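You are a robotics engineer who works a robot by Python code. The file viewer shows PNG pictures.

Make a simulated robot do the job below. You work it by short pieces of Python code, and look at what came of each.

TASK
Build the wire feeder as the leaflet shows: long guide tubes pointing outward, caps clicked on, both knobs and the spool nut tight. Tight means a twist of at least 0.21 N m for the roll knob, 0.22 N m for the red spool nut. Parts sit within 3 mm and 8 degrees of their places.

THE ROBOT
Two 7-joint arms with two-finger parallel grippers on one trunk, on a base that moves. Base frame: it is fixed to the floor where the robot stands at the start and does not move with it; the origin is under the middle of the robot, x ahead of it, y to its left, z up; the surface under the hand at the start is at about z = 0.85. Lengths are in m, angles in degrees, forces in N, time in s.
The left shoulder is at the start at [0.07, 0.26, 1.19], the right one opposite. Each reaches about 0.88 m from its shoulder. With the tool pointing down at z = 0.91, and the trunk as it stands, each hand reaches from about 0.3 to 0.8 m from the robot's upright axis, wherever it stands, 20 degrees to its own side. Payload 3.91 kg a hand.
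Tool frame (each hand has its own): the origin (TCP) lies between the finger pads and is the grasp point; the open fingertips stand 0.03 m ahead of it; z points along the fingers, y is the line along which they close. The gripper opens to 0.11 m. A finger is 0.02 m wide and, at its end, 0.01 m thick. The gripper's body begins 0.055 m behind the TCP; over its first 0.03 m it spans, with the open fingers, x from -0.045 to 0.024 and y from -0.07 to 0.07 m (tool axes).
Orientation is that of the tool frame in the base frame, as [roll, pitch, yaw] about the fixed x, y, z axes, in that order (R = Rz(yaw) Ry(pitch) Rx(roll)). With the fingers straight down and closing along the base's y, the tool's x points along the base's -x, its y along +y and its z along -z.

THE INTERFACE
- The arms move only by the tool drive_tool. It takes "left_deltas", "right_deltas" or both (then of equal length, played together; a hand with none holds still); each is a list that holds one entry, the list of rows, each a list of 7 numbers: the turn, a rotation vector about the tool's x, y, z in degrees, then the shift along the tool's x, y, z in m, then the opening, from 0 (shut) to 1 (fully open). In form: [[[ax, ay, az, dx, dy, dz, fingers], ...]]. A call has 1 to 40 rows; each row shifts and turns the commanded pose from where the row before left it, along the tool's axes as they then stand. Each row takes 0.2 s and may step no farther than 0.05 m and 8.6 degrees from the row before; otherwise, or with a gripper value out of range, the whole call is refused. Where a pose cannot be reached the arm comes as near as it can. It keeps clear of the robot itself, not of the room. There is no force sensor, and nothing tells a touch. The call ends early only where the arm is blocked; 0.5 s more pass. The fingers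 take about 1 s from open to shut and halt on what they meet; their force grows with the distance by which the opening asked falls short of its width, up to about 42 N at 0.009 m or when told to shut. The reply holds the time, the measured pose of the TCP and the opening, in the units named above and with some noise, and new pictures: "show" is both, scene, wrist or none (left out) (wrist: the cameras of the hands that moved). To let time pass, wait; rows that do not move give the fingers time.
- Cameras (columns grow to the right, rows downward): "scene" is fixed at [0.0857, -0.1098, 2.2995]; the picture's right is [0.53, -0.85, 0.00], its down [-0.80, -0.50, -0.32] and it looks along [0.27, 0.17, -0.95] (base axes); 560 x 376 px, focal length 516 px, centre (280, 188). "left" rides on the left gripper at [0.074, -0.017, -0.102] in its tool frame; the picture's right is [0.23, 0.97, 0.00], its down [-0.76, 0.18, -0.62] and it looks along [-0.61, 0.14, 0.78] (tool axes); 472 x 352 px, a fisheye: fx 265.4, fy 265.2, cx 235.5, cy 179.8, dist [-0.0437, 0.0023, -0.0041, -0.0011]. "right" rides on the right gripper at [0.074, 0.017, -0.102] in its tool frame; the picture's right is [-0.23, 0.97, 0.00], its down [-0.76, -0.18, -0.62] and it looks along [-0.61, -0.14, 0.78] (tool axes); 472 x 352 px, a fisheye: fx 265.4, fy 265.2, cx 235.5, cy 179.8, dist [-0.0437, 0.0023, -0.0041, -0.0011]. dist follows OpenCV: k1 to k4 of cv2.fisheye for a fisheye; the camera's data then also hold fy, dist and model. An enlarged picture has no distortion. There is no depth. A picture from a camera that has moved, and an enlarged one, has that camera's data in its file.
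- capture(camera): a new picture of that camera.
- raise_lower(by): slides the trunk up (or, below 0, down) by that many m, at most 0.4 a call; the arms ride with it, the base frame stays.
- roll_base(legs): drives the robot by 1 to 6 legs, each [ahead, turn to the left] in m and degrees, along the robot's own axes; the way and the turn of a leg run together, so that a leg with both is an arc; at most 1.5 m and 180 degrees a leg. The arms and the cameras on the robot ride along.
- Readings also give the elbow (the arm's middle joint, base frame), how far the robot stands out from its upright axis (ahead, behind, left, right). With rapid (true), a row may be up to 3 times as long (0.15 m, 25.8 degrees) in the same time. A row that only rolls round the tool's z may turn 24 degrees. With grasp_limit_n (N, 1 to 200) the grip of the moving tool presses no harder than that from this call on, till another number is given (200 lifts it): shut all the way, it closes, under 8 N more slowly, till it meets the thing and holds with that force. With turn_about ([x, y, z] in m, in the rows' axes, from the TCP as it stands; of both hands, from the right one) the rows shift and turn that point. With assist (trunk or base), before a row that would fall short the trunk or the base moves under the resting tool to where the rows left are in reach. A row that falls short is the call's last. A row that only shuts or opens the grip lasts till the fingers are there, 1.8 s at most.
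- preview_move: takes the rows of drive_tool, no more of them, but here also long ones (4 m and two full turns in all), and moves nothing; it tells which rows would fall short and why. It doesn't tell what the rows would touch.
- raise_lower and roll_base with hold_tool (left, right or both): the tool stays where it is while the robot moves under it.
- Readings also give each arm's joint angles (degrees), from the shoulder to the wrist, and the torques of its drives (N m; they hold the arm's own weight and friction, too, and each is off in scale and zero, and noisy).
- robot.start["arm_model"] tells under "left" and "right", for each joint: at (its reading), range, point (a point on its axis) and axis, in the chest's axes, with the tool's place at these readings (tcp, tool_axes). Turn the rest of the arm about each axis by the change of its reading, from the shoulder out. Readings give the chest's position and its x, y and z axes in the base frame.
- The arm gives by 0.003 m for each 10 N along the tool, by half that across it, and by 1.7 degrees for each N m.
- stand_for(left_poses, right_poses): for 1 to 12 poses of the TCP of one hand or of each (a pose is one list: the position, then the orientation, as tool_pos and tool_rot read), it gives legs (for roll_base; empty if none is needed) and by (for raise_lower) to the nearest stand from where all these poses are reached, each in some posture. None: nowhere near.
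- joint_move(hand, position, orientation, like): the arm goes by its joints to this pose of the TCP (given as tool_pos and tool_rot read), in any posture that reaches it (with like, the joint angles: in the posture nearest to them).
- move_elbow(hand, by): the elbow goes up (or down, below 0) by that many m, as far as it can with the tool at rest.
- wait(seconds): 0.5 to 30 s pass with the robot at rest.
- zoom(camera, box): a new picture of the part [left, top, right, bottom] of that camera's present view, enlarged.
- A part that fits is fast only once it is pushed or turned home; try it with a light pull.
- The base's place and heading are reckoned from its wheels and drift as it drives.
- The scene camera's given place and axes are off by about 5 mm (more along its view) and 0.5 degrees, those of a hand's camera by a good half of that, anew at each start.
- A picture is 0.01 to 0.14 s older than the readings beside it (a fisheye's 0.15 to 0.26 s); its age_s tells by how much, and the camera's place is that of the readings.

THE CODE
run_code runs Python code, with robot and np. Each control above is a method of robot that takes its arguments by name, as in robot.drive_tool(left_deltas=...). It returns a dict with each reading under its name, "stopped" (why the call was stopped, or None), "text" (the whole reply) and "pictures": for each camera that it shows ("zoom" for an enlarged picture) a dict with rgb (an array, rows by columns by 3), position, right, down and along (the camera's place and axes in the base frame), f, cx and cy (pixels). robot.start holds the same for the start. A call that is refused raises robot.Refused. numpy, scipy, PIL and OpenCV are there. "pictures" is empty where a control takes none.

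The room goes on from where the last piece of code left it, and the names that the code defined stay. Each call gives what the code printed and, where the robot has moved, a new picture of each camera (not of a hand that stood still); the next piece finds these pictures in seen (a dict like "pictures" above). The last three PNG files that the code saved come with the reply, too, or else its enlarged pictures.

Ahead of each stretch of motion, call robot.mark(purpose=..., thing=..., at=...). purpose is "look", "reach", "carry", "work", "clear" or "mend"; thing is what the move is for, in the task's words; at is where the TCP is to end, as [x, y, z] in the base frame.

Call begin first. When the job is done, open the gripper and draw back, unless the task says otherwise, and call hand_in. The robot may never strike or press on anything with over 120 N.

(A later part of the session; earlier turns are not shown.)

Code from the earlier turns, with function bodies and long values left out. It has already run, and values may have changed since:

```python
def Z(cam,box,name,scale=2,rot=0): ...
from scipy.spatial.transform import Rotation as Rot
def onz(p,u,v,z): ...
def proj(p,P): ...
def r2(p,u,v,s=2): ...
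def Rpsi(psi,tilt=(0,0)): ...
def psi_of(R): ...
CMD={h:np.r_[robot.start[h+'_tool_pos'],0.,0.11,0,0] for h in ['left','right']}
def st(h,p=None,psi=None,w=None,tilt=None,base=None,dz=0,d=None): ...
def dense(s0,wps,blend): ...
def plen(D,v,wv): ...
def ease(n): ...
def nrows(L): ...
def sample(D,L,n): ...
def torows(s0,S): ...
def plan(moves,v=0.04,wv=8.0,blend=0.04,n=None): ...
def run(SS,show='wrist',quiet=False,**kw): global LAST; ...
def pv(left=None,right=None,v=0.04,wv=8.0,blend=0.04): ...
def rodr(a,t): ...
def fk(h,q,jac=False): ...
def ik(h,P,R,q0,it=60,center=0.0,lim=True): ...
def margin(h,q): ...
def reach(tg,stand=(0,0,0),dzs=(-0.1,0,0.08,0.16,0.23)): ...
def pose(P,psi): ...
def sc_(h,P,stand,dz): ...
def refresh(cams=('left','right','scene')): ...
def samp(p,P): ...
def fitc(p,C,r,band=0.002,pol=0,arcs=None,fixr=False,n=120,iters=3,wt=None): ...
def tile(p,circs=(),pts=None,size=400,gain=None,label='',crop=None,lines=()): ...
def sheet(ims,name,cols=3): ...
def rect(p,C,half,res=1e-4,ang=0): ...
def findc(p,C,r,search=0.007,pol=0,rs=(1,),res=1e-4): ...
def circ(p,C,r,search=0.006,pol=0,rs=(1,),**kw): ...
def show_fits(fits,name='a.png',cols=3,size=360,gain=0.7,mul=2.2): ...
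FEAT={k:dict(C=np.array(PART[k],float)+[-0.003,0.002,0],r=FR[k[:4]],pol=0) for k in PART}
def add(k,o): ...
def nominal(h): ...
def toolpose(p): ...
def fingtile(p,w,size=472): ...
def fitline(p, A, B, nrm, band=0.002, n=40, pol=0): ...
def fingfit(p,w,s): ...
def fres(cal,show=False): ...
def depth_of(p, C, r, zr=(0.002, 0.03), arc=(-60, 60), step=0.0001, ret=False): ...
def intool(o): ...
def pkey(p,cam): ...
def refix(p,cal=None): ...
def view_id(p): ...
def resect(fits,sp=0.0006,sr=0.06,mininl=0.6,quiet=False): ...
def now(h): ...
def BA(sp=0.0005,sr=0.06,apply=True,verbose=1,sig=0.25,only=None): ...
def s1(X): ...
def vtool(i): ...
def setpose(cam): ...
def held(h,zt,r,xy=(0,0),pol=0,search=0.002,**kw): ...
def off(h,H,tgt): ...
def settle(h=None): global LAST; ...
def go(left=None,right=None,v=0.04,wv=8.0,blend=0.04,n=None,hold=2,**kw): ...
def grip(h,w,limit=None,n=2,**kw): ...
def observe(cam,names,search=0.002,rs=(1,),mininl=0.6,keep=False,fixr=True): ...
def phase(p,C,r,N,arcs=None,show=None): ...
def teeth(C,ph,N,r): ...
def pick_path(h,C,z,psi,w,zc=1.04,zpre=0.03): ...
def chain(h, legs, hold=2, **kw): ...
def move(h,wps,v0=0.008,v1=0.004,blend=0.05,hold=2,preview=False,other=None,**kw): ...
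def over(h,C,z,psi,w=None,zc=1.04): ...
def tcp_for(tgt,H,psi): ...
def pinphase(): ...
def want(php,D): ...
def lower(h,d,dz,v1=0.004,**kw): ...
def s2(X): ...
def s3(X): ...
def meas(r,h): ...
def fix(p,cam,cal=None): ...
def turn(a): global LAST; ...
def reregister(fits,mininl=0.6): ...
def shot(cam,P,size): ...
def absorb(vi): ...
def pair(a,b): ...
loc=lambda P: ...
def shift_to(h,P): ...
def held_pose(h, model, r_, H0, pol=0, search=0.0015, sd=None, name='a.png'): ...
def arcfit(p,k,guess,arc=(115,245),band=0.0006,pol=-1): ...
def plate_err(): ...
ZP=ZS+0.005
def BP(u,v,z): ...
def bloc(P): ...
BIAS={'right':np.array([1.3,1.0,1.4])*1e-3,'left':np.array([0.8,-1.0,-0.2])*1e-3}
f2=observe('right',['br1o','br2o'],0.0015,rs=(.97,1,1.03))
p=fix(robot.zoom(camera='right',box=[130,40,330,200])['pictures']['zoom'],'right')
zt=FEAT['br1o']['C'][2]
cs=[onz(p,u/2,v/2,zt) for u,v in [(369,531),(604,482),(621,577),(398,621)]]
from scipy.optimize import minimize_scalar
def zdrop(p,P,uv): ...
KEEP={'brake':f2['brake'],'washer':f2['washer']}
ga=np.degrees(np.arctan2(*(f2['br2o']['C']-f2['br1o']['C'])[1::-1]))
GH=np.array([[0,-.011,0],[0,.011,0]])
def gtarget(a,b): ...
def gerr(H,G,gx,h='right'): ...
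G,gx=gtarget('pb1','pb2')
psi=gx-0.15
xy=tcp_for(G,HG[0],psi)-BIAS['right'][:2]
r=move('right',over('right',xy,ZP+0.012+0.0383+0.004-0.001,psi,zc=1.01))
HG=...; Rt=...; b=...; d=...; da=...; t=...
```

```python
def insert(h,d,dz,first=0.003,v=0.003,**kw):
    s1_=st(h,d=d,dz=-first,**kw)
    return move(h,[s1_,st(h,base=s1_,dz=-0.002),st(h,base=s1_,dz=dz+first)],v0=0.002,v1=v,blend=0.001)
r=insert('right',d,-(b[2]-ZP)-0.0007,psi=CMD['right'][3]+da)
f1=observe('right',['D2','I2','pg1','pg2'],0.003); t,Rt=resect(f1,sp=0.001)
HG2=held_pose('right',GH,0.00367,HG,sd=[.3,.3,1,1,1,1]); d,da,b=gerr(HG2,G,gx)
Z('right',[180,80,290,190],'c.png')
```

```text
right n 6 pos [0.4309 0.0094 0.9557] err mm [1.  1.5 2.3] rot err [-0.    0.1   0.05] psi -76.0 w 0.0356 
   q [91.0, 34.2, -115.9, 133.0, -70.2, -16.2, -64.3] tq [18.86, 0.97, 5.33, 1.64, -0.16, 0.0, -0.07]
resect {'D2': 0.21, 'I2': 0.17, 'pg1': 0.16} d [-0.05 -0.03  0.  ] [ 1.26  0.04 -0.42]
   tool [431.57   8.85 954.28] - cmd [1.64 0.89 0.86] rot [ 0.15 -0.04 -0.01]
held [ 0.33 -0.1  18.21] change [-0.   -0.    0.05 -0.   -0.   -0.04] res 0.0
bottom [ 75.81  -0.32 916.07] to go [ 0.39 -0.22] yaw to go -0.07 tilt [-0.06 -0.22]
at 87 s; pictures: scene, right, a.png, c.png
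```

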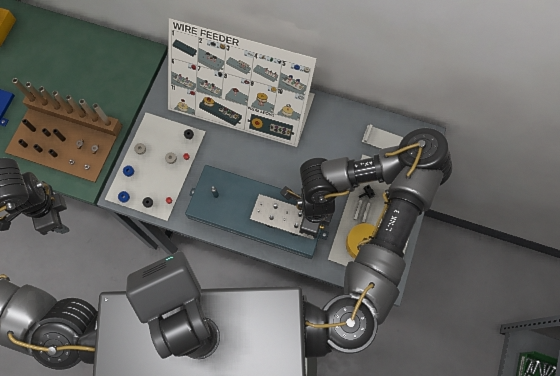

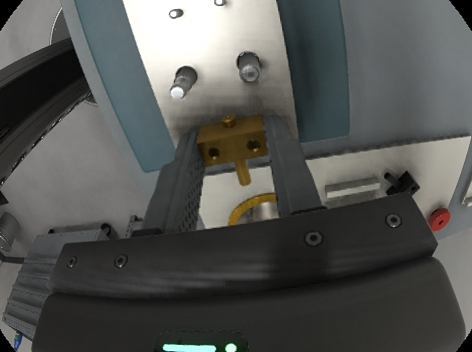

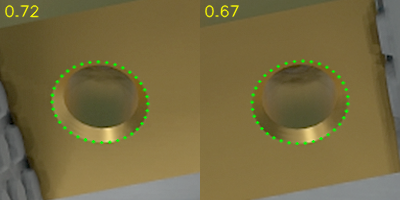

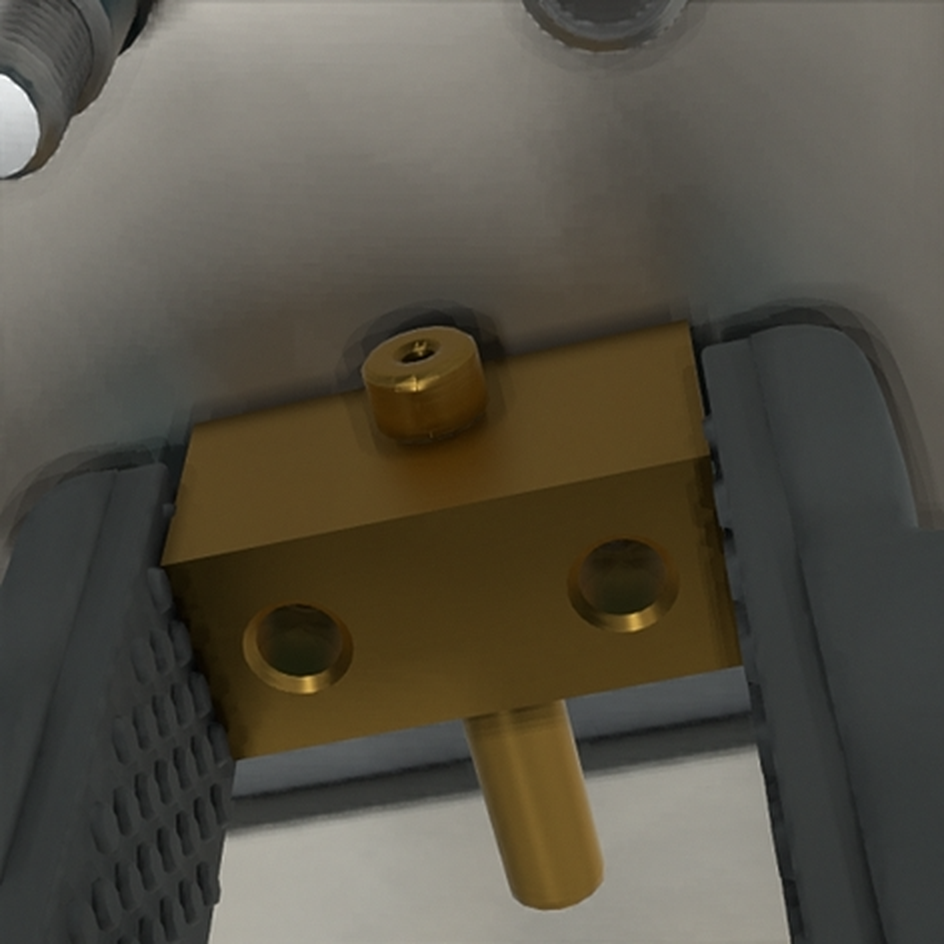

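```python
robot.mark(purpose='clear',thing='brass guide',at=list(CMD['right'][:3]))
r=grip('right',0.047,n=2)
G,ga=pair('gr1','gr2'); psi=ga-90; print(G,psi)
robot.mark(purpose='reach',thing='green guide',at=[G[0],G[1],0.899])
P_=np.r_[G[:2],0.899]-BIAS['right']
r=move('right',over('right',P_,P_[2]+0.02,psi,0.048,zc=1.0),v1=0.008)
if r:
    for k in ['gr1','gr2']: FEAT[k+'o']=dict(C=np.r_[FEAT[k]['C'][:2],0.8775],r=0.00367,pol=0)
    f1=observe('right',['gr1','gr2','gr1o','gr2o','brake','spool'],0.003); show_fits(f1,'a.png',cols=6,size=200)
    Z('right',[150,60,330,200],'b.png')
```

```text
right n 2 pos [0.4302 0.0101 0.9542] err mm [0.3 2.2 0.8] rot err [0.   0.   0.05] psi -76.0 w 0.0465 
   q [91.0, 34.1, -115.9, 133.1, -70.3, -16.4, -64.1] tq [18.19, 0.8, 5.36, 0.82, -0.08, 0.05, -0.08]
[ 0.5538 -0.2197  0.8769] -70.13704457345847
right n 14 pos [ 0.5515 -0.2198  0.918 ] err mm [-1.   0.9  0.4] rot err [-0.1   0.    0.06] psi -70.1 w 0.0473 
   q [92.7, 77.5, -123.2, 117.5, -62.0, -13.0, -129.3] tq [11.31, 0.39, 5.54, 0.61, -0.04, 0.01, -0.07]
gr1 [ 0.5431 -0.2232  0.8769] r 2.85 inl 1.00
gr2 [ 0.5638 -0.2157  0.8769] r 2.86 inl 1.00
gr1o [ 0.5431 -0.2234  0.8775] r 3.67 inl 0.72
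gr2o [ 0.5638 -0.2159  0.8775] r 3.67 inl 0.72
brake [ 0.6547 -0.1691  0.86  ] r 8.20 inl 0.97
at 91 s; pictures: scene, right, a.png, b.png
```

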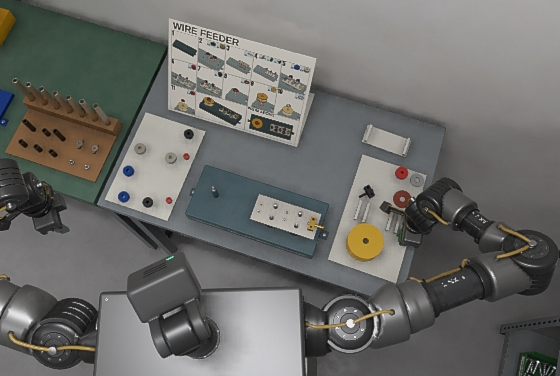

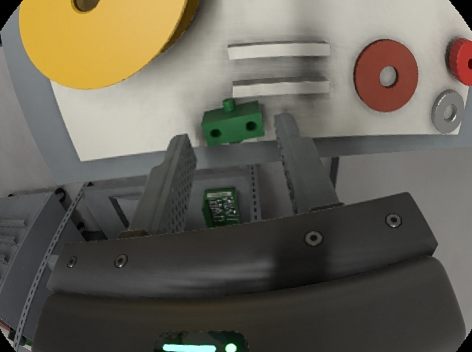

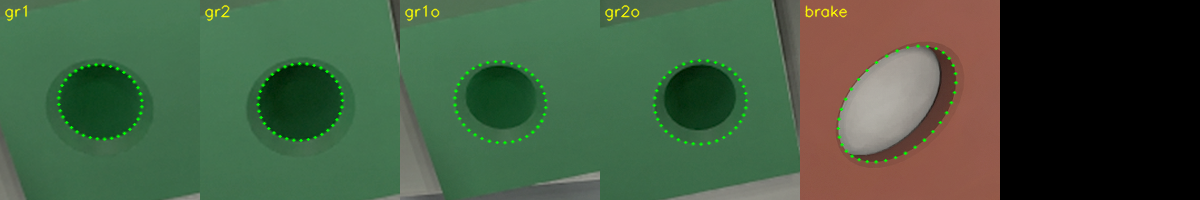

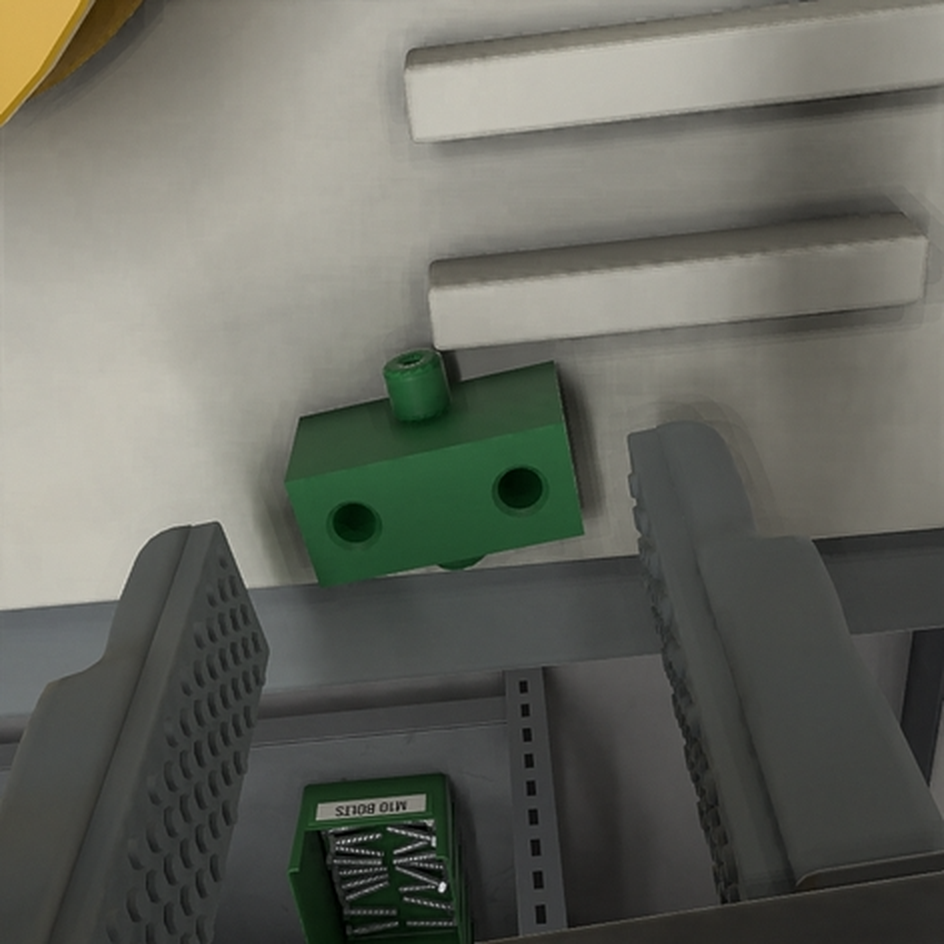

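```python
add('brake',f1['brake']); add('gr1',f1['gr1']); add('gr2',f1['gr2'])
p=fix(robot.zoom(camera='right',box=[150,60,330,200])['pictures']['zoom'],'right')
G=(f1['gr1']['C']+f1['gr2']['C'])/2; ga=np.degrees(np.arctan2(*(f1['gr2']['C']-f1['gr1']['C'])[1::-1])); Rg=Rot.from_euler('z',ga-90,degrees=True)
gl=lambda uv,z:np.round(Rg.inv().apply(onz(p,uv[0]/2,uv[1]/2,z)-G)*1e3,1)
for z in (0.8635,0.8645,0.8655): print('near stub',gl((410,360),z),'far stub top',gl((460,568),z+0.004))
print('rail',gl((436,349),0.8655),gl((923,298),0.8655))
d=shift_to('right',[G[0],G[1],0.8775+0.020])
r=lower('right',d[:2],d[2],psi=CMD['right'][3]+((ga-90-psi_of(now('right')[1])+180)%360-180))
r=grip('right',0.0,25,n=3)
t,Rt=now('right')
HG=held_pose('right',GH,0.00286,(np.array([0,0,t[2]-0.8768]),Rt.inv()*Rot.from_euler('z',psi_of(Rt),degrees=True)),sd=[.3,.3,3,3,3,0.8])
print(HG[1].as_euler('xyz',degrees=True))
```

```text
near stub [-14.5  -0.2 -13.4] far stub top [15.1 -0.2 -9.4]
near stub [-14.9  -0.1 -12.4] far stub top [14.5 -0.1 -8.4]
near stub [-15.3   0.1 -11.4] far stub top [14.   0.1 -7.4]
rail [-15.9   3.7 -11.4] [ -8.5  64.4 -11.4]
right n 6 pos [ 0.5527 -0.2189  0.8968] err mm [ 0.5  1.7 -0.4] rot err [-0.1   0.    0.12] psi -70.1 w 0.0473 
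   q [89.1, 76.0, -123.9, 115.3, -57.9, -14.3, -130.5] tq [11.42, 1.57, 5.72, 1.18, 0.04, -0.11, -0.11]
right n 3 pos [ 0.5529 -0.219   0.8968] err mm [ 0.7  1.6 -0.4] rot err [0.   0.   0.12] psi -70.1 w 0.0353 
   q [89.1, 75.9, -123.9, 115.2, -57.9, -14.2, -130.6] tq [11.51, 0.68, 5.7, 1.48, -0.05, 0.05, -0.13]
held [-0.51 -0.11 20.45] change [ 0.08 -0.   -0.02 -0.51 -0.11 -1.71] res 0.02
[-179.9219   -0.0258  179.9769]
at 94 s; pictures: scene, right, a.png
```

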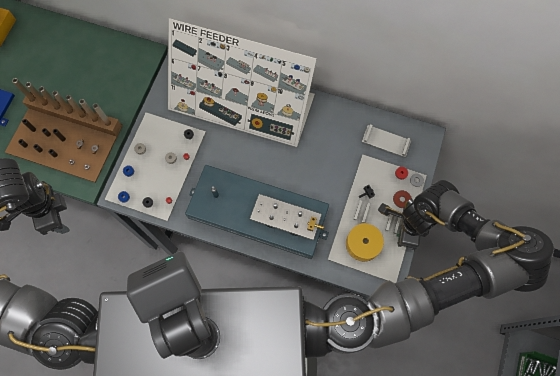

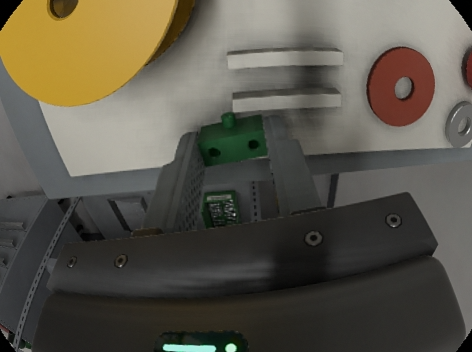

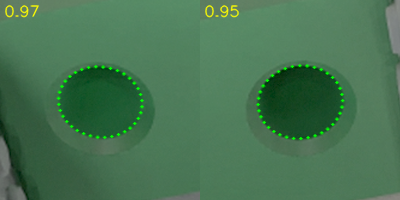

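```python
GHi=GH+[0,0,-0.0007]; HG=(HG[0]-[0,0,0.0007],HG[1])
BIAS['right']=np.array([1.6,0.8,1.1])*1e-3
G,gx=gtarget('pg1','pg2'); psi=gx+0.2; xy=tcp_for(G,HG[0],psi)-BIAS['right'][:2]
robot.mark(purpose='carry',thing='green guide',at=[G[0],G[1],ZP+0.04])
r=move('right',over('right',xy,ZP+0.012+HG[0][2]+0.02+0.004-0.001,psi,zc=1.015))
if r:
    f1=observe('right',['D1','I1','pk1','pk2','D2','I2'],0.003); show_fits(f1,'b.png',cols=6,size=200); t,Rt=resect(f1,sp=0.001,mininl=0.75)
    HG=held_pose('right',GHi,0.00286,HG,sd=[.3,.3,1,1,1,0.5]); d,da,b=gerr(HG,G,gx)
```

```text
right n 18 pos [0.4113 0.0826 0.973 ] err mm [-0.6  0.3  1. ] rot err [ 0.   -0.1   0.08] psi -76.0 w 0.0353 
   q [94.9, 21.9, -114.1, 127.1, -69.2, -9.4, -57.2] tq [21.19, 1.41, 5.8, 0.53, -0.21, 0.11, 0.01]
D1 [0.3867 0.113  0.9436] r 2.97 inl 0.83
I1 [0.4196 0.1208 0.9396] r 4.95 inl 0.84
pk1 [0.3829 0.1534 0.929 ] r 1.35 inl 1.00
D2 [0.4033 0.0434 0.9436] r 2.96 inl 0.96
I2 [0.4362 0.0512 0.9395] r 4.97 inl 0.54
resect {'D1': 0.17, 'I1': 0.19, 'pk1': 0.29, 'D2': 0.09} d [-0.13  0.03  0.31] [ 1.86  1.07 -0.09]
   tool [413.3   83.14 972.05] - cmd [1.47 0.83 0.05] rot [ 0.16 -0.14 -0.1 ]
held [-0.4  -0.08 19.59] change [ 0.02  0.   -0.03  0.11  0.03 -0.17] res 0.01
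bottom [  0.09  -0.53 932.47] to go [ 0.27 -0.02] yaw to go -0.36 tilt [-0.12 -0.21]
at 98 s; pictures: scene, right, b.png, a.png
```

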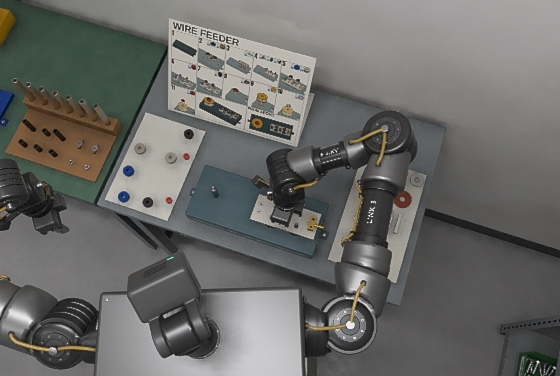

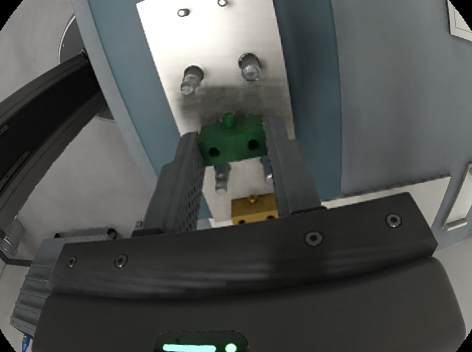

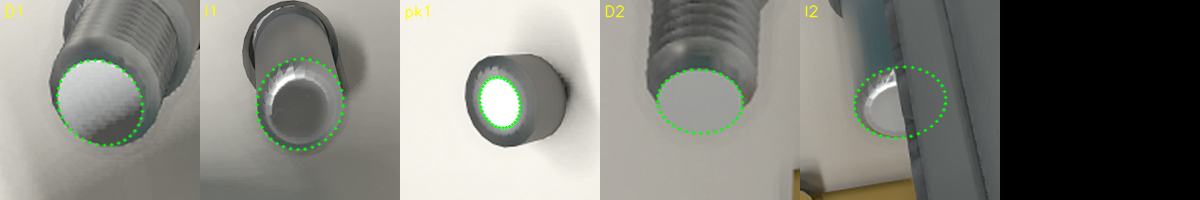

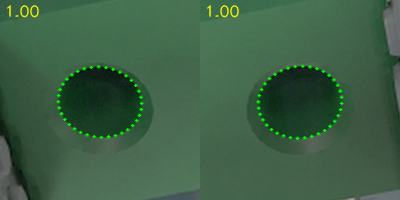

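```python
t,Rt=resect({k:f1[k] for k in ['D1','I1','D2']},sp=0.001)
o=observe('right',['pk1'],0.001)['pk1']; print('pk1',bloc(o['C']),bloc(FEAT['pk1']['C']))
sh=o['C']-FEAT['pk1']['C']
for k in ['pk1','pk2']: FEAT[k]['C']=FEAT[k]['C']+sh
d,da,b=gerr(HG,G+sh*0.3,gx)
r=insert('right',d,-(b[2]-ZP)-0.0005,psi=CMD['right'][3]+da*0.5)
f1=observe('right',['D1','I1','D2','pk1'],0.003); t,Rt=resect({k:o for k,o in f1.items() if k!='pk1'},sp=0.001,mininl=0.7)
HG2=held_pose('right',GHi,0.00286,HG,sd=[.3,.3,1,1,1,1]); d,da,b=gerr(HG2,G,gx)
Z('right',[180,80,290,190],'c.png')
```

```text
resect {'D1': 0.01, 'I1': 0.08, 'D2': 0.09} d [-0.02 -0.01  0.18] [2.   1.13 0.64]
   tool [413.34  83.41 972.63] - cmd [1.51 1.11 0.63] rot [ 0.09 -0.04  0.02]
pk1 [-76.38 -11.19 929.05] [-75.8  -11.57 929.05]
bottom [ -0.24  -0.38 933.04] to go [ 0.27 -0.18] yaw to go -0.23 tilt [-0.01 -0.14]
right n 6 pos [0.4117 0.0832 0.9555] err mm [-0.4  1.1 -0.2] rot err [-0.   -0.1  -0.04] psi -76.1 w 0.0353 
   q [92.8, 21.6, -114.9, 125.4, -68.7, -11.3, -58.8] tq [20.88, 1.09, 5.71, 0.62, -0.03, -0.01, -0.02]
resect {'D1': 0.05, 'I1': 0.01, 'D2': 0.04} d [-0.04 -0.02 -0.07] [ 1.15 -1.14  0.32]
   tool [413.6   83.04 957.18] - cmd [1.5  0.92 1.49] rot [ 0.08 -0.11  0.08]
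held [-0.36 -0.06 19.51] change [ 0.    0.    0.03  0.04  0.02 -0.07] res 0.0
bottom [  0.2   -0.19 917.67] to go [-0.1 -0. ] yaw to go -0.03 tilt [-0.08 -0.12]
at 99 s; pictures: scene, right, a.png, c.png
```

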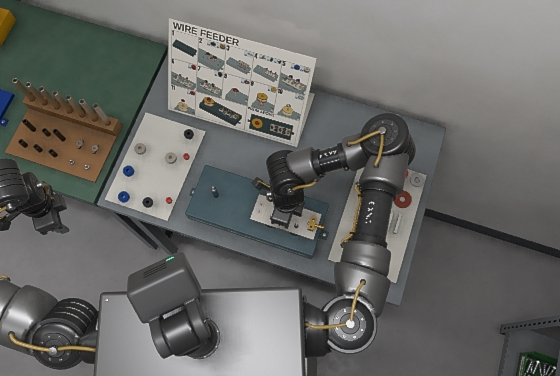

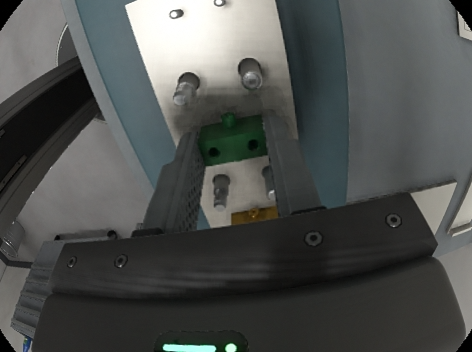

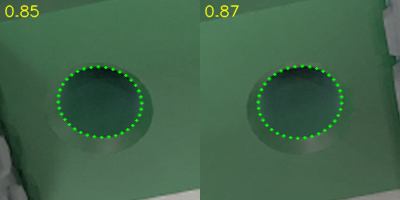

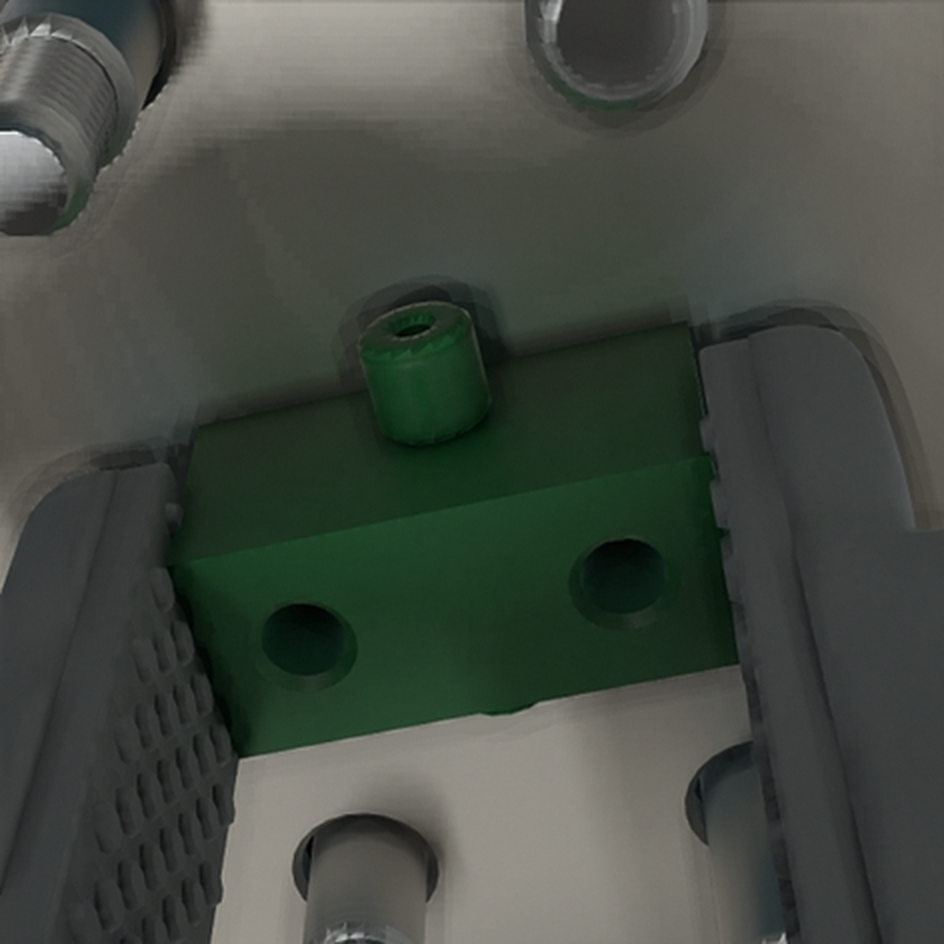

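```python
robot.mark(purpose='clear',thing='green guide',at=list(CMD['right'][:3]))
r=grip('right',0.047,n=3)
f1=observe('right',['D1','I1','D2'],0.003); t,Rt=resect(f1,sp=0.001,mininl=0.7)
o=observe('right',['pk1'],0.001)['pk1']; print('pk1',bloc(o['C']),bloc(FEAT['pk1']['C']))
sh=o['C']-FEAT['pk1']['C']
for k in ['pk1','pk2']: FEAT[k]['C']=FEAT[k]['C']+sh
G,ga=pair('bk1','bk2'); psi=ga+90; print(G,psi)
robot.mark(purpose='reach',thing='black guide',at=[G[0],G[1],0.8985])
P_=np.r_[G[:2],0.8985]-BIAS['right']
r=move('right',over('right',P_,P_[2],psi,0.048,zc=1.005),v1=0.004)
if r:
    f1=observe('right',['bk1','bk2'],0.003); show_fits(f1,'a.png',cols=6,size=200)
    print([np.round(intool(o)*1e3,2) for o in f1.values()])
    Z('right',[150,40,330,200],'b.png')
```

```text
right n 3 pos [0.4118 0.0834 0.9553] err mm [-0.3  1.3 -0.4] rot err [-0.   -0.1  -0.04] psi -76.1 w 0.0472 
   q [92.7, 21.6, -114.9, 125.3, -68.7, -11.3, -58.8] tq [20.93, 1.48, 5.31, 0.5, -0.07, 0.0, 0.0]
resect {'D1': 0.05, 'I1': 0.01, 'D2': 0.04} d [-0.03 -0.01 -0.06] [ 1.12 -1.1  -0.13]
   tool [413.65  83.37 956.54] - cmd [1.55 1.25 0.84] rot [ 0.09 -0.11  0.07]
pk1 [-76.08 -11.41 929.05] [-76.38 -11.19 929.05]
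[ 0.619  -0.0763  0.8769] -29.92740725325156
right n 16 pos [ 0.6177 -0.0776  0.8988] err mm [ 0.2 -0.6  1.4] rot err [ 0.   -0.   -0.13] psi -29.9 w 0.0472 
   q [91.2, 51.5, -124.3, 99.9, -56.9, -4.7, -159.4] tq [19.25, 0.27, 5.5, -0.35, -0.09, -0.09, -0.06]
bk1 [ 0.6221 -0.0673  0.8769] r 2.86 inl 0.96
bk2 [ 0.6112 -0.0865  0.8768] r 2.91 inl 1.00
[array([-1.01, 11.24, 21.83]), array([ -1.08, -10.86,  21.93])]
at 104 s; pictures: scene, right, a.png, b.png
```

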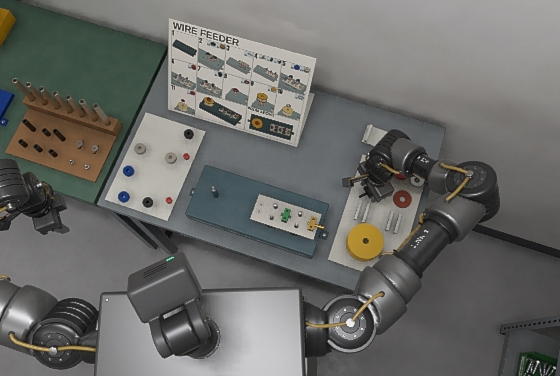

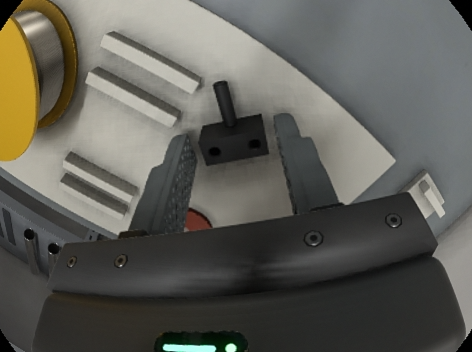

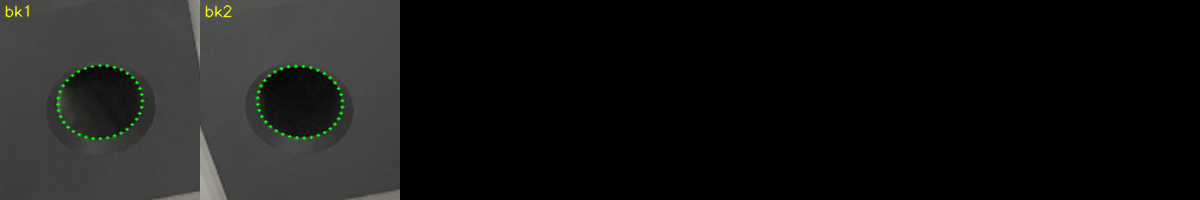

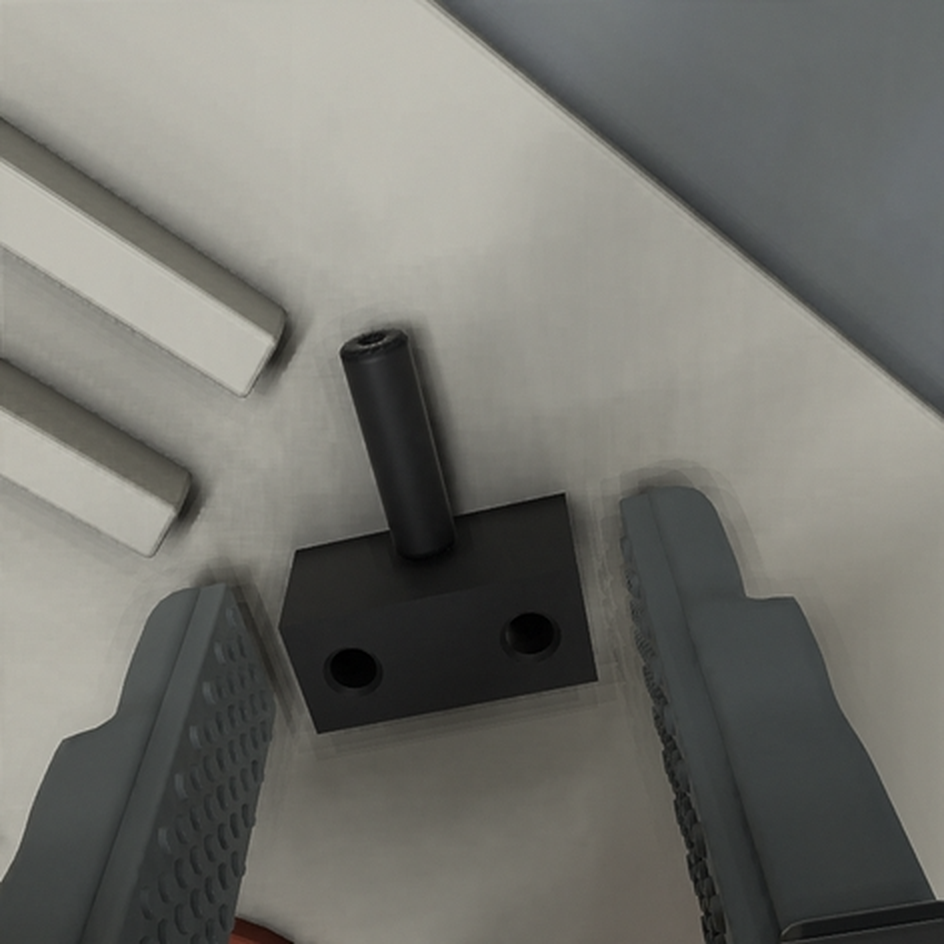

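```python
r=grip('right',0.0,25,n=3)
t,Rt=now('right')
HG=held_pose('right',GHi,0.00286,(np.array([-0.001,0,t[2]-0.8775]),Rt.inv()*Rot.from_euler('z',psi_of(Rt),degrees=True)),sd=[.3,.3,3,3,3,1.0])
G,gx=gtarget('pk1','pk2'); psi=gx+0.1; xy=tcp_for(G,HG[0],psi)-BIAS['right'][:2]
robot.mark(purpose='carry',thing='black guide',at=[G[0],G[1],ZP+0.04])
r=move('right',over('right',xy,ZP+0.012+HG[0][2]+0.02+0.005-0.001,psi,zc=1.015))
if r:
    FEAT['post']['pol']=0
    f1=observe('right',['D1','I1','D2','I2'],0.003); show_fits(f1,'b.png',cols=6,size=200); t,Rt=resect(f1,sp=0.001,mininl=0.75)
    HG=held_pose('right',GHi,0.00286,HG,sd=[.3,.3,1,1,1,0.5]); d,da,b=gerr(HG,G,gx)
    p=shot('right',BP(-85,0,ZP),0.04); cs=[BP(u,v,ZP) for u,v in[(-92,-38),(-92,38)]]
    sheet([tile(p,[(np.r_[FEAT[k]['C'][:2],ZP],0.0025) for k in('pk1','pk2')],lines=[(cs[0],cs[1])],size=800,gain=0.6)],'c.png',1)
```

```text
right n 3 pos [ 0.618  -0.0774  0.8984] err mm [ 0.5 -0.4  1. ] rot err [ 0.   -0.   -0.13] psi -29.9 w 0.0352 
   q [91.1, 51.4, -124.2, 99.8, -56.9, -4.7, -159.4] tq [19.34, 0.7, 5.36, -0.5, -0.09, 0.08, -0.11]
held [-0.81 -0.07 20.4 ] change [ 0.01  0.   -0.04  0.19 -0.07 -0.45] res 0.0
right n 18 pos [0.3928 0.1584 0.9747] err mm [-0.8  1.7  1.1] rot err [-0.1  -0.1   0.08] psi -76.1 w 0.0352 
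   q [93.7, 11.3, -110.7, 115.4, -70.4, -5.0, -57.2] tq [22.42, 1.42, 6.04, 0.55, -0.19, 0.02, -0.11]
D1 [0.3868 0.1138 0.9436] r 2.97 inl 0.93
I1 [0.421  0.1213 0.9396] r 4.95 inl 0.42
D2 [0.4077 0.0421 0.9436] r 2.96 inl 0.41
I2 [0.4398 0.0504 0.9395] r 4.97 inl 0.33
resect {'D1': 0.0} d [-0.   -0.02  0.01] [ 1.84 -0.08 -0.02]
   tool [394.81 158.17 975.3 ] - cmd [1.22 1.48 1.65] rot [ 0.1  -0.14  0.02]
held [-0.76 -0.07 20.35] change [ 0.01  0.    0.02  0.05  0.   -0.05] res 0.0
bottom [-76.83  -0.75 934.95] to go [ 0.5  -0.63] yaw to go -0.10 tilt [-0.09 -0.18]
at 109 s; pictures: scene, right, b.png, a.png, c.png
```

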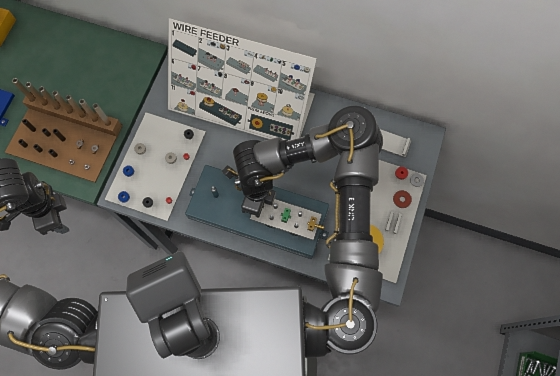

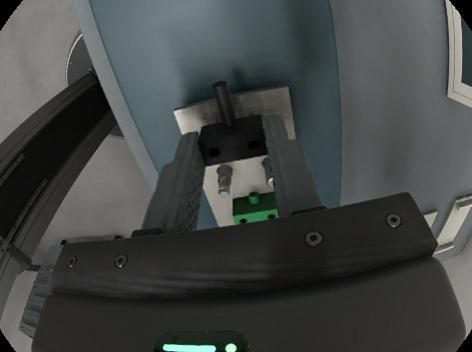

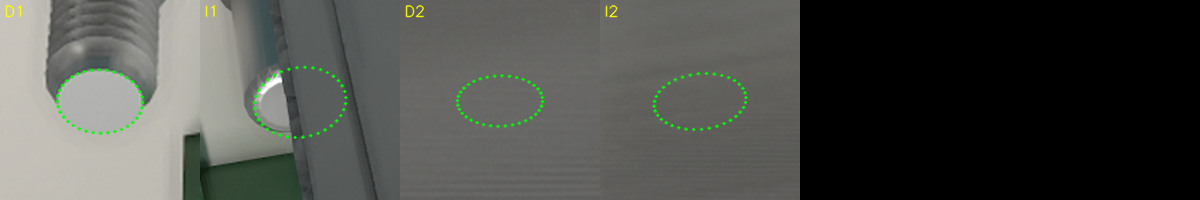

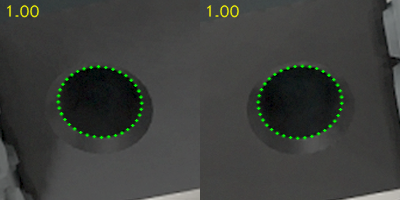

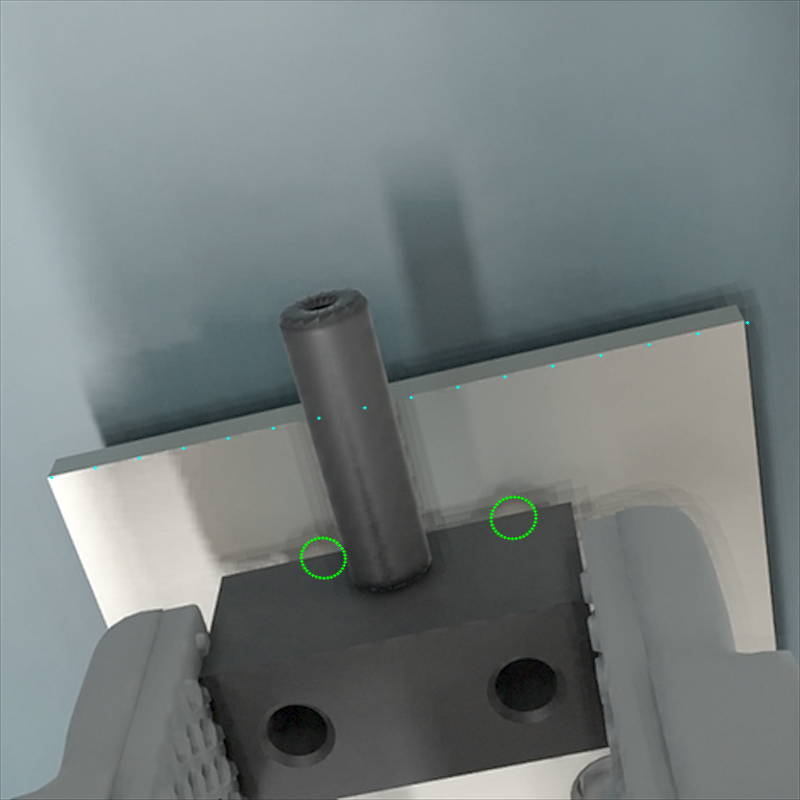

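```python
r=insert('right',d*0.9,-(b[2]-ZP)-0.0004)
f1=observe('right',['D1'],0.003); t,Rt=resect(f1,sp=0.001,mininl=0.7)
HG2=held_pose('right',GHi,0.00286,HG,sd=[.3,.3,1,1,1,1]); d,da,b=gerr(HG2,G,gx)
Z('right',[170,70,300,190],'c.png')
```

```text
right n 7 pos [0.3935 0.1577 0.9574] err mm [-0.5  1.6  1.9] rot err [-0.1  -0.   -0.02] psi -76.1 w 0.0352 
   q [91.6, 11.3, -111.8, 114.1, -69.6, -7.1, -58.6] tq [21.8, 1.17, 5.66, 0.24, -0.23, 0.05, -0.05]
resect {'D1': 0.01} d [-0.01 -0.02  0.02] [ 2.2  -0.89  0.8 ]
   tool [394.99 157.34 957.62] - cmd [0.95 1.22 2.08] rot [-0.02 -0.17 -0.05]
held [-0.8  -0.07 20.39] change [-0.   -0.   -0.01 -0.04  0.    0.05] res 0.0
bottom [-75.93  -0.69 917.23] to go [0.22 0.24] yaw to go -0.17 tilt [-0.12 -0.06]
at 110 s; pictures: scene, right, a.png, c.png
```

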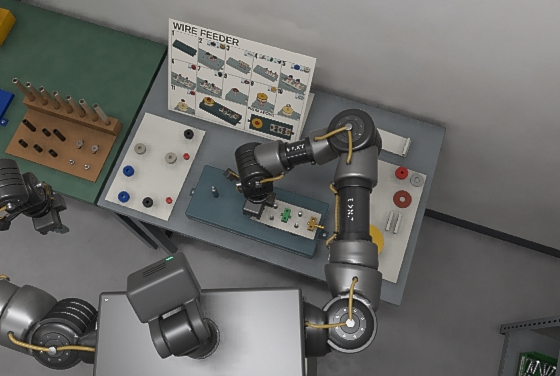

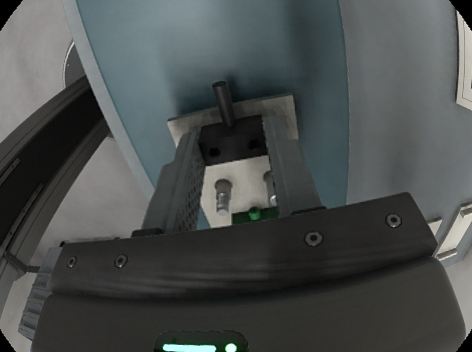

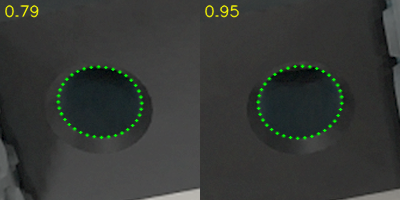

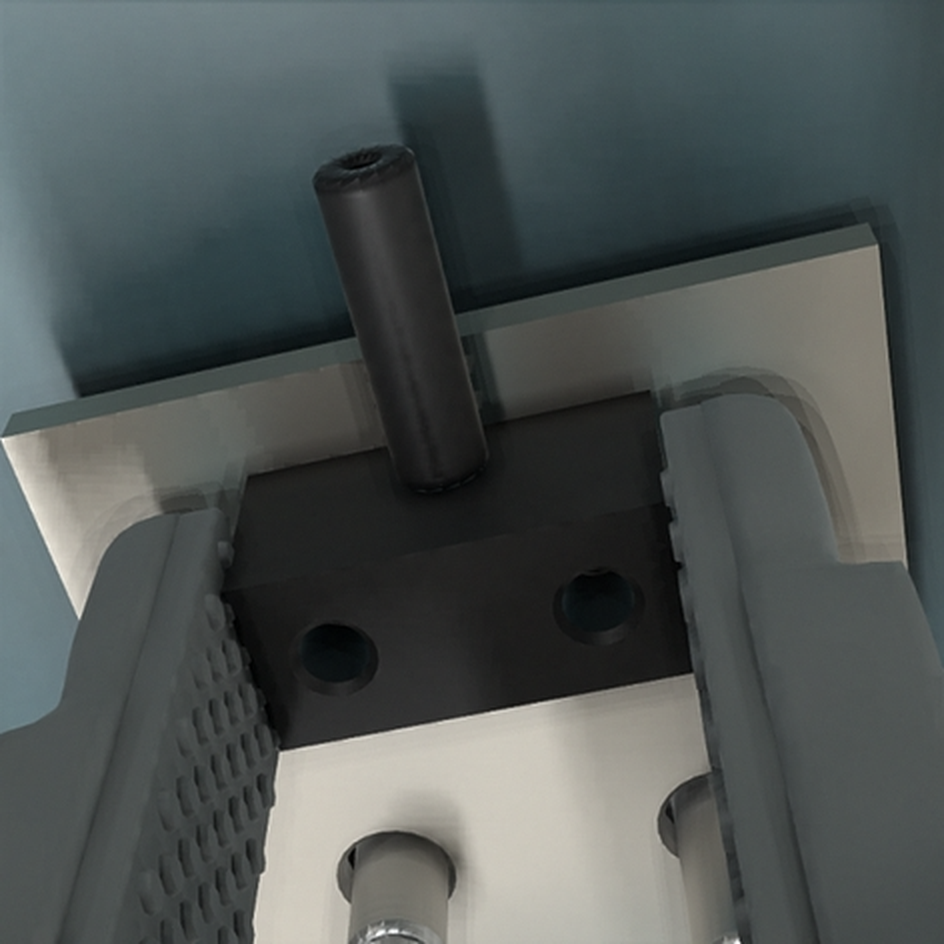

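```python
robot.mark(purpose='clear',thing='black guide',at=[0.50,0.09,1.10])
r=grip('right',0.047,n=2)
s=CMD['right']
r=move('right',[st('right',[s[0],s[1],1.03]),st('right',[0.50,0.09,1.10],-70,0.066)],v1=0.02)
def ikw(h,P,psi,hd,dz,q0=None):
    Rb=Rot.from_euler('z',hd,degrees=True)
    q,e=ik(h,Rb.inv().apply(np.array(P)-[0,0,1.1894+dz]),Rpsi(psi-hd).as_matrix(),q0 if q0 is not None else [100,40,-120,120,-60,0,60],it=70,center=0.3); return q,e
pts={k:(np.r_[FEAT[k]['C'][:2],z],-76) for k,z in [('blueB',0.98),('knobB',0.98),('capB',0.98),('steelA',0.89),('knobA',0.9)]}
pts.update({'D1':(BP(-36,-17,0.96),-17),'D2':(BP(36,-17,0.96),-136),'I2':(BP(36,17,1.03),-36)})
for hd in (5,10,14,18):
    for dz in (0.12,0.18):
        s=''
        for k,(P,psi) in pts.items():
            q,e=ikw('left',P,psi,hd,dz); s+=' %s %.0f/%.0f%s'%(k,margin('left',q)[:6].min(),q[6],'' if e<1e-3 else '!')
        print(hd,dz,s)
refresh(['scene']); Z('scene',[240,175,333,237],'a.png')
```

```text
right n 2 pos [0.3936 0.1578 0.9573] err mm [-0.4  1.7  1.8] rot err [-0.1  -0.1  -0.02] psi -76.1 w 0.0472 
   q [91.6, 11.2, -111.8, 114.0, -69.6, -7.1, -58.6] tq [21.59, 0.79, 5.57, -0.22, -0.1, 0.03, -0.02]
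right n 9 pos [0.4998 0.0899 1.1021] err mm [-0.2 -0.1  2.1] rot err [ 0.  -0.1  0.1] psi -70.0 w 0.0663 
   q [112.9, 29.7, -111.5, 118.5, -72.0, 12.9, -78.8] tq [21.2, -0.44, 5.63, -2.41, -0.24, 0.03, 0.07]
5 0.12  blueB 7/48 knobB 3/70 capB 4/81 steelA 24/32 knobA 23/46 D1 24/176 D2 19/57 I2 21/155
5 0.18  blueB 18/42 knobB 10/63 capB 12/74 steelA 30/28 knobA 27/41 D1 23/170 D2 19/52 I2 21/151
10 0.12  blueB 9/50 knobB 6/70 capB 8/80 steelA 24/32 knobA 24/44 D1 24/171 D2 15/53 I2 16/150
10 0.18  blueB 18/44 knobB 13/64 capB 15/73 steelA 29/28 knobA 27/39 D1 23/166 D2 15/47 I2 16/147
14 0.12  blueB 12/50 knobB 9/70 capB 12/78 steelA 24/32 knobA 24/43 D1 20/168 D2 11/49 I2 12/147
14 0.18  blueB 19/45 knobB 16/64 capB 18/72 steelA 28/27 knobA 26/37 D1 21/162 D2 11/43 I2 11/143
18 0.12  blueB 14/51 knobB 12/69 capB 15/77 steelA 24/31 knobA 23/41 D1 17/164 D2 7/44 I2 8/143
18 0.18  blueB 20/46 knobB 19/63 capB 21/71 steelA 28/26 knobA 25/35 D1 17/158 D2 7/38 I2 7/139
at 113 s; pictures: scene, right, a.png
```

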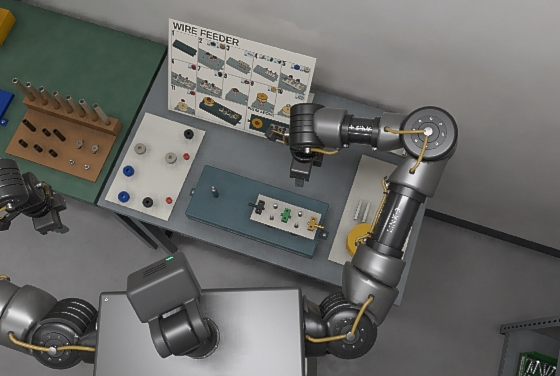

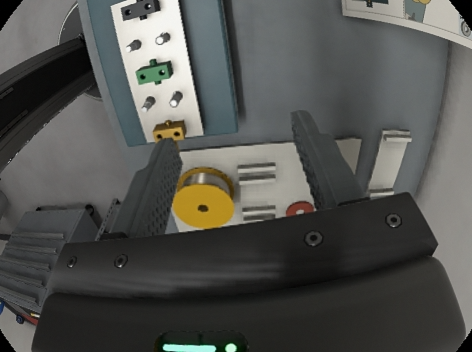

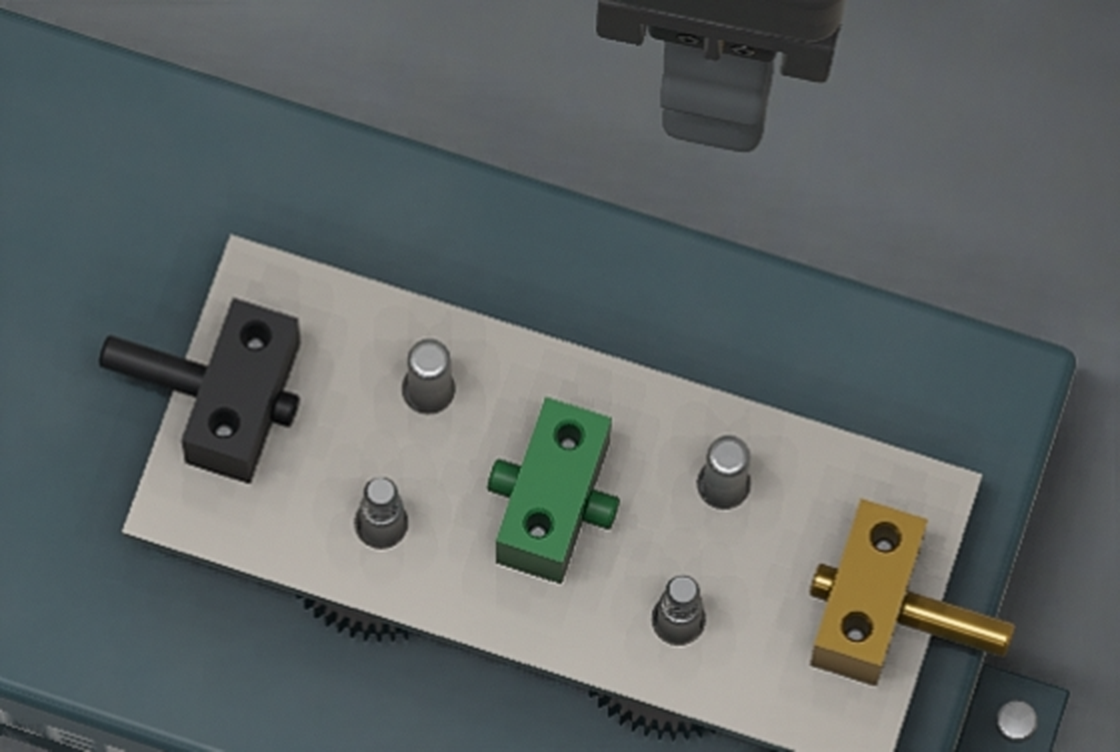

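```python
for n,k in [('k1','pk1'),('k2','pk2'),('g1','pg1'),('g2','pg2'),('b1','pb1'),('b2','pb2')]: FEAT[n]=dict(C=np.r_[FEAT[k]['C'][:2],ZP+0.0193],r=0.00286,pol=0)
f1=observe('right',['D1','D2','spool','brake'],0.003); t,Rt=resect({k:f1[k] for k in ('D1','D2','spool')},sp=0.001,mininl=0.7)
f2=observe('right',['k1','k2','g1','g2','b1','b2'],0.001); f3=observe('scene',['k1','k2','g1','g2','b1','b2'],0.001)
show_fits({**f2,**{'s'+k:o for k,o in f3.items()}},'a.png',cols=6,size=200,gain=0.6)
for k in f2: print(k,bloc(f2[k]['C']),bloc(f3[k]['C']),bloc(FEAT[k]['C']))
p=shot('right',FEAT['spool']['C'],0.06); o=fitc(p,FEAT['spool']['C']+[0,0,0.0006],0.05,0.002,arcs=[(90,270)]); print('spool outer',o['C'],o['r'],o['inl'],depth_of(p,o['C'],o['r'],zr=(0.001,0.06),arc=(-40,40))); KEEP['spool']=o
sheet([tile(p,[(o['C'],o['r'])],size=600)],'b.png',1)
robot.mark(purpose='reach',thing='blue roll',at=list(np.r_[FEAT['blueA']['C'][:2],0.894]))
turn(-24)
r=robot.raise_lower(by=0.06); LAST=robot.wait(seconds=0.5)
for h in CMD: CMD[h][2]+=0.06
refresh()
```

```text
resect {'D1': 0.05, 'D2': 0.08, 'spool': 0.03} d [0.06 0.01 0.03] [ 0.85 -2.75 -0.22]
   tool [ 500.42   88.98 1100.8 ] - cmd [ 0.42 -1.02  0.8 ] rot [ 0.03 -0.    0.12]
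k1 [0.3845 0.1536 0.9365] r 2.86 inl 0.73
k2 [0.4058 0.1588 0.9365] r 2.86 inl 0.78
g1 [0.4028 0.0803 0.9365] r 2.86 inl 0.97
g2 [0.4241 0.0856 0.9365] r 2.86 inl 0.97
b1 [0.4209 0.0071 0.9365] r 2.86 inl 0.40
b2 [0.4422 0.0126 0.9365] r 2.86 inl 0.33
sk1 [0.3843 0.1545 0.9365] r 2.86 inl 0.40
sk2 [0.4058 0.159  0.9365] r 2.86 inl 0.56
sg1 [0.4029 0.0803 0.9365] r 2.86 inl 0.86
sg2 [0.4242 0.0855 0.9365] r 2.86 inl 0.77
sb1 [0.4209 0.0066 0.9365] r 2.86 inl 0.53
sb2 [0.4416 0.0118 0.9365] r 2.86 inl 0.37
k1 [-75.64 -11.67 936.55] [-76.55 -11.61 936.55] [-76.08 -11.41 936.55]
k2 [-75.74  10.25 936.55] [-75.93  10.32 936.55] [-76.13  10.59 936.55]
g1 [ -0.14 -11.16 936.55] [ -0.06 -11.09 936.55] [  0.2  -11.28 936.55]
g2 [ -0.22  10.78 936.55] [ -0.13  10.9  936.55] [  0.15  10.72 936.55]
b1 [ 75.28 -10.81 936.55] [ 75.74 -10.93 936.55] [ 76.15 -11.   936.55]
b2 [ 75.02  11.18 936.55] [ 75.63  10.36 936.55] [ 76.08  11.   936.55]
spool outer [ 0.4759 -0.138   0.9027] 0.04982268949100133 0.7333333333333333 [(np.float64(2.8), 8.5), (np.float64(40.7), 6.3), (np.float64(43.7), 6.0), (np.float64(28.1), 4.9)]
clock: 115.3
left_tool_pos: [0.2883, 0.4563, 1.0822]
left_tool_rot: [-179.9, -0.1, 119.7]
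left_width: 0.0502
left_joint angles: [121.8, 65.6, -122.0, 136.3, -79.2, 6.9, 87.8]
left_joint torques: [18.99, -7.2, 6.29, -1.93, -0.12, 0.02, 0.02]
left_elbow: [0.1278, 0.6241, 1.3874]
right_tool_pos: [0.4941, -0.125, 1.1002]
right_tool_rot: [-180.0, 0.0, 85.6]
right_width: 0.0663
right_joint angles: [112.9, 29.6, -111.5, 118.4, -72.1, 12.9, -78.8]
right_joint torques: [20.84, -0.24, 6.44, -1.9, 0.04, 0.09, -0.08]
right_elbow: [0.4563, -0.3499, 1.4298]
trunk travel left (down, up): [-0.817, 0.123]
robot x, y, heading: [0.0014, -0.0019, 9.8]
stands out: [0.526, 0.284, 0.666, 0.497]
chest position: [-0.0, 0.0001, 1.3076]
chest axes: [[0.9855, 0.1695, -0.0003], [-0.1695, 0.9855, 0.0008], [0.0005, -0.0007, 1.0]]
{'left': array([  0.2821,   0.4573,   1.0819, -59.7977,   0.05  ,   0.    ,   0.    ]), 'right': array([  0.4939,  -0.1191,   1.1013, -93.8977,   0.066 ,   0.1   ,   0.    ])}
at 118 s; pictures: scene, right, left, a.png, b.png
```

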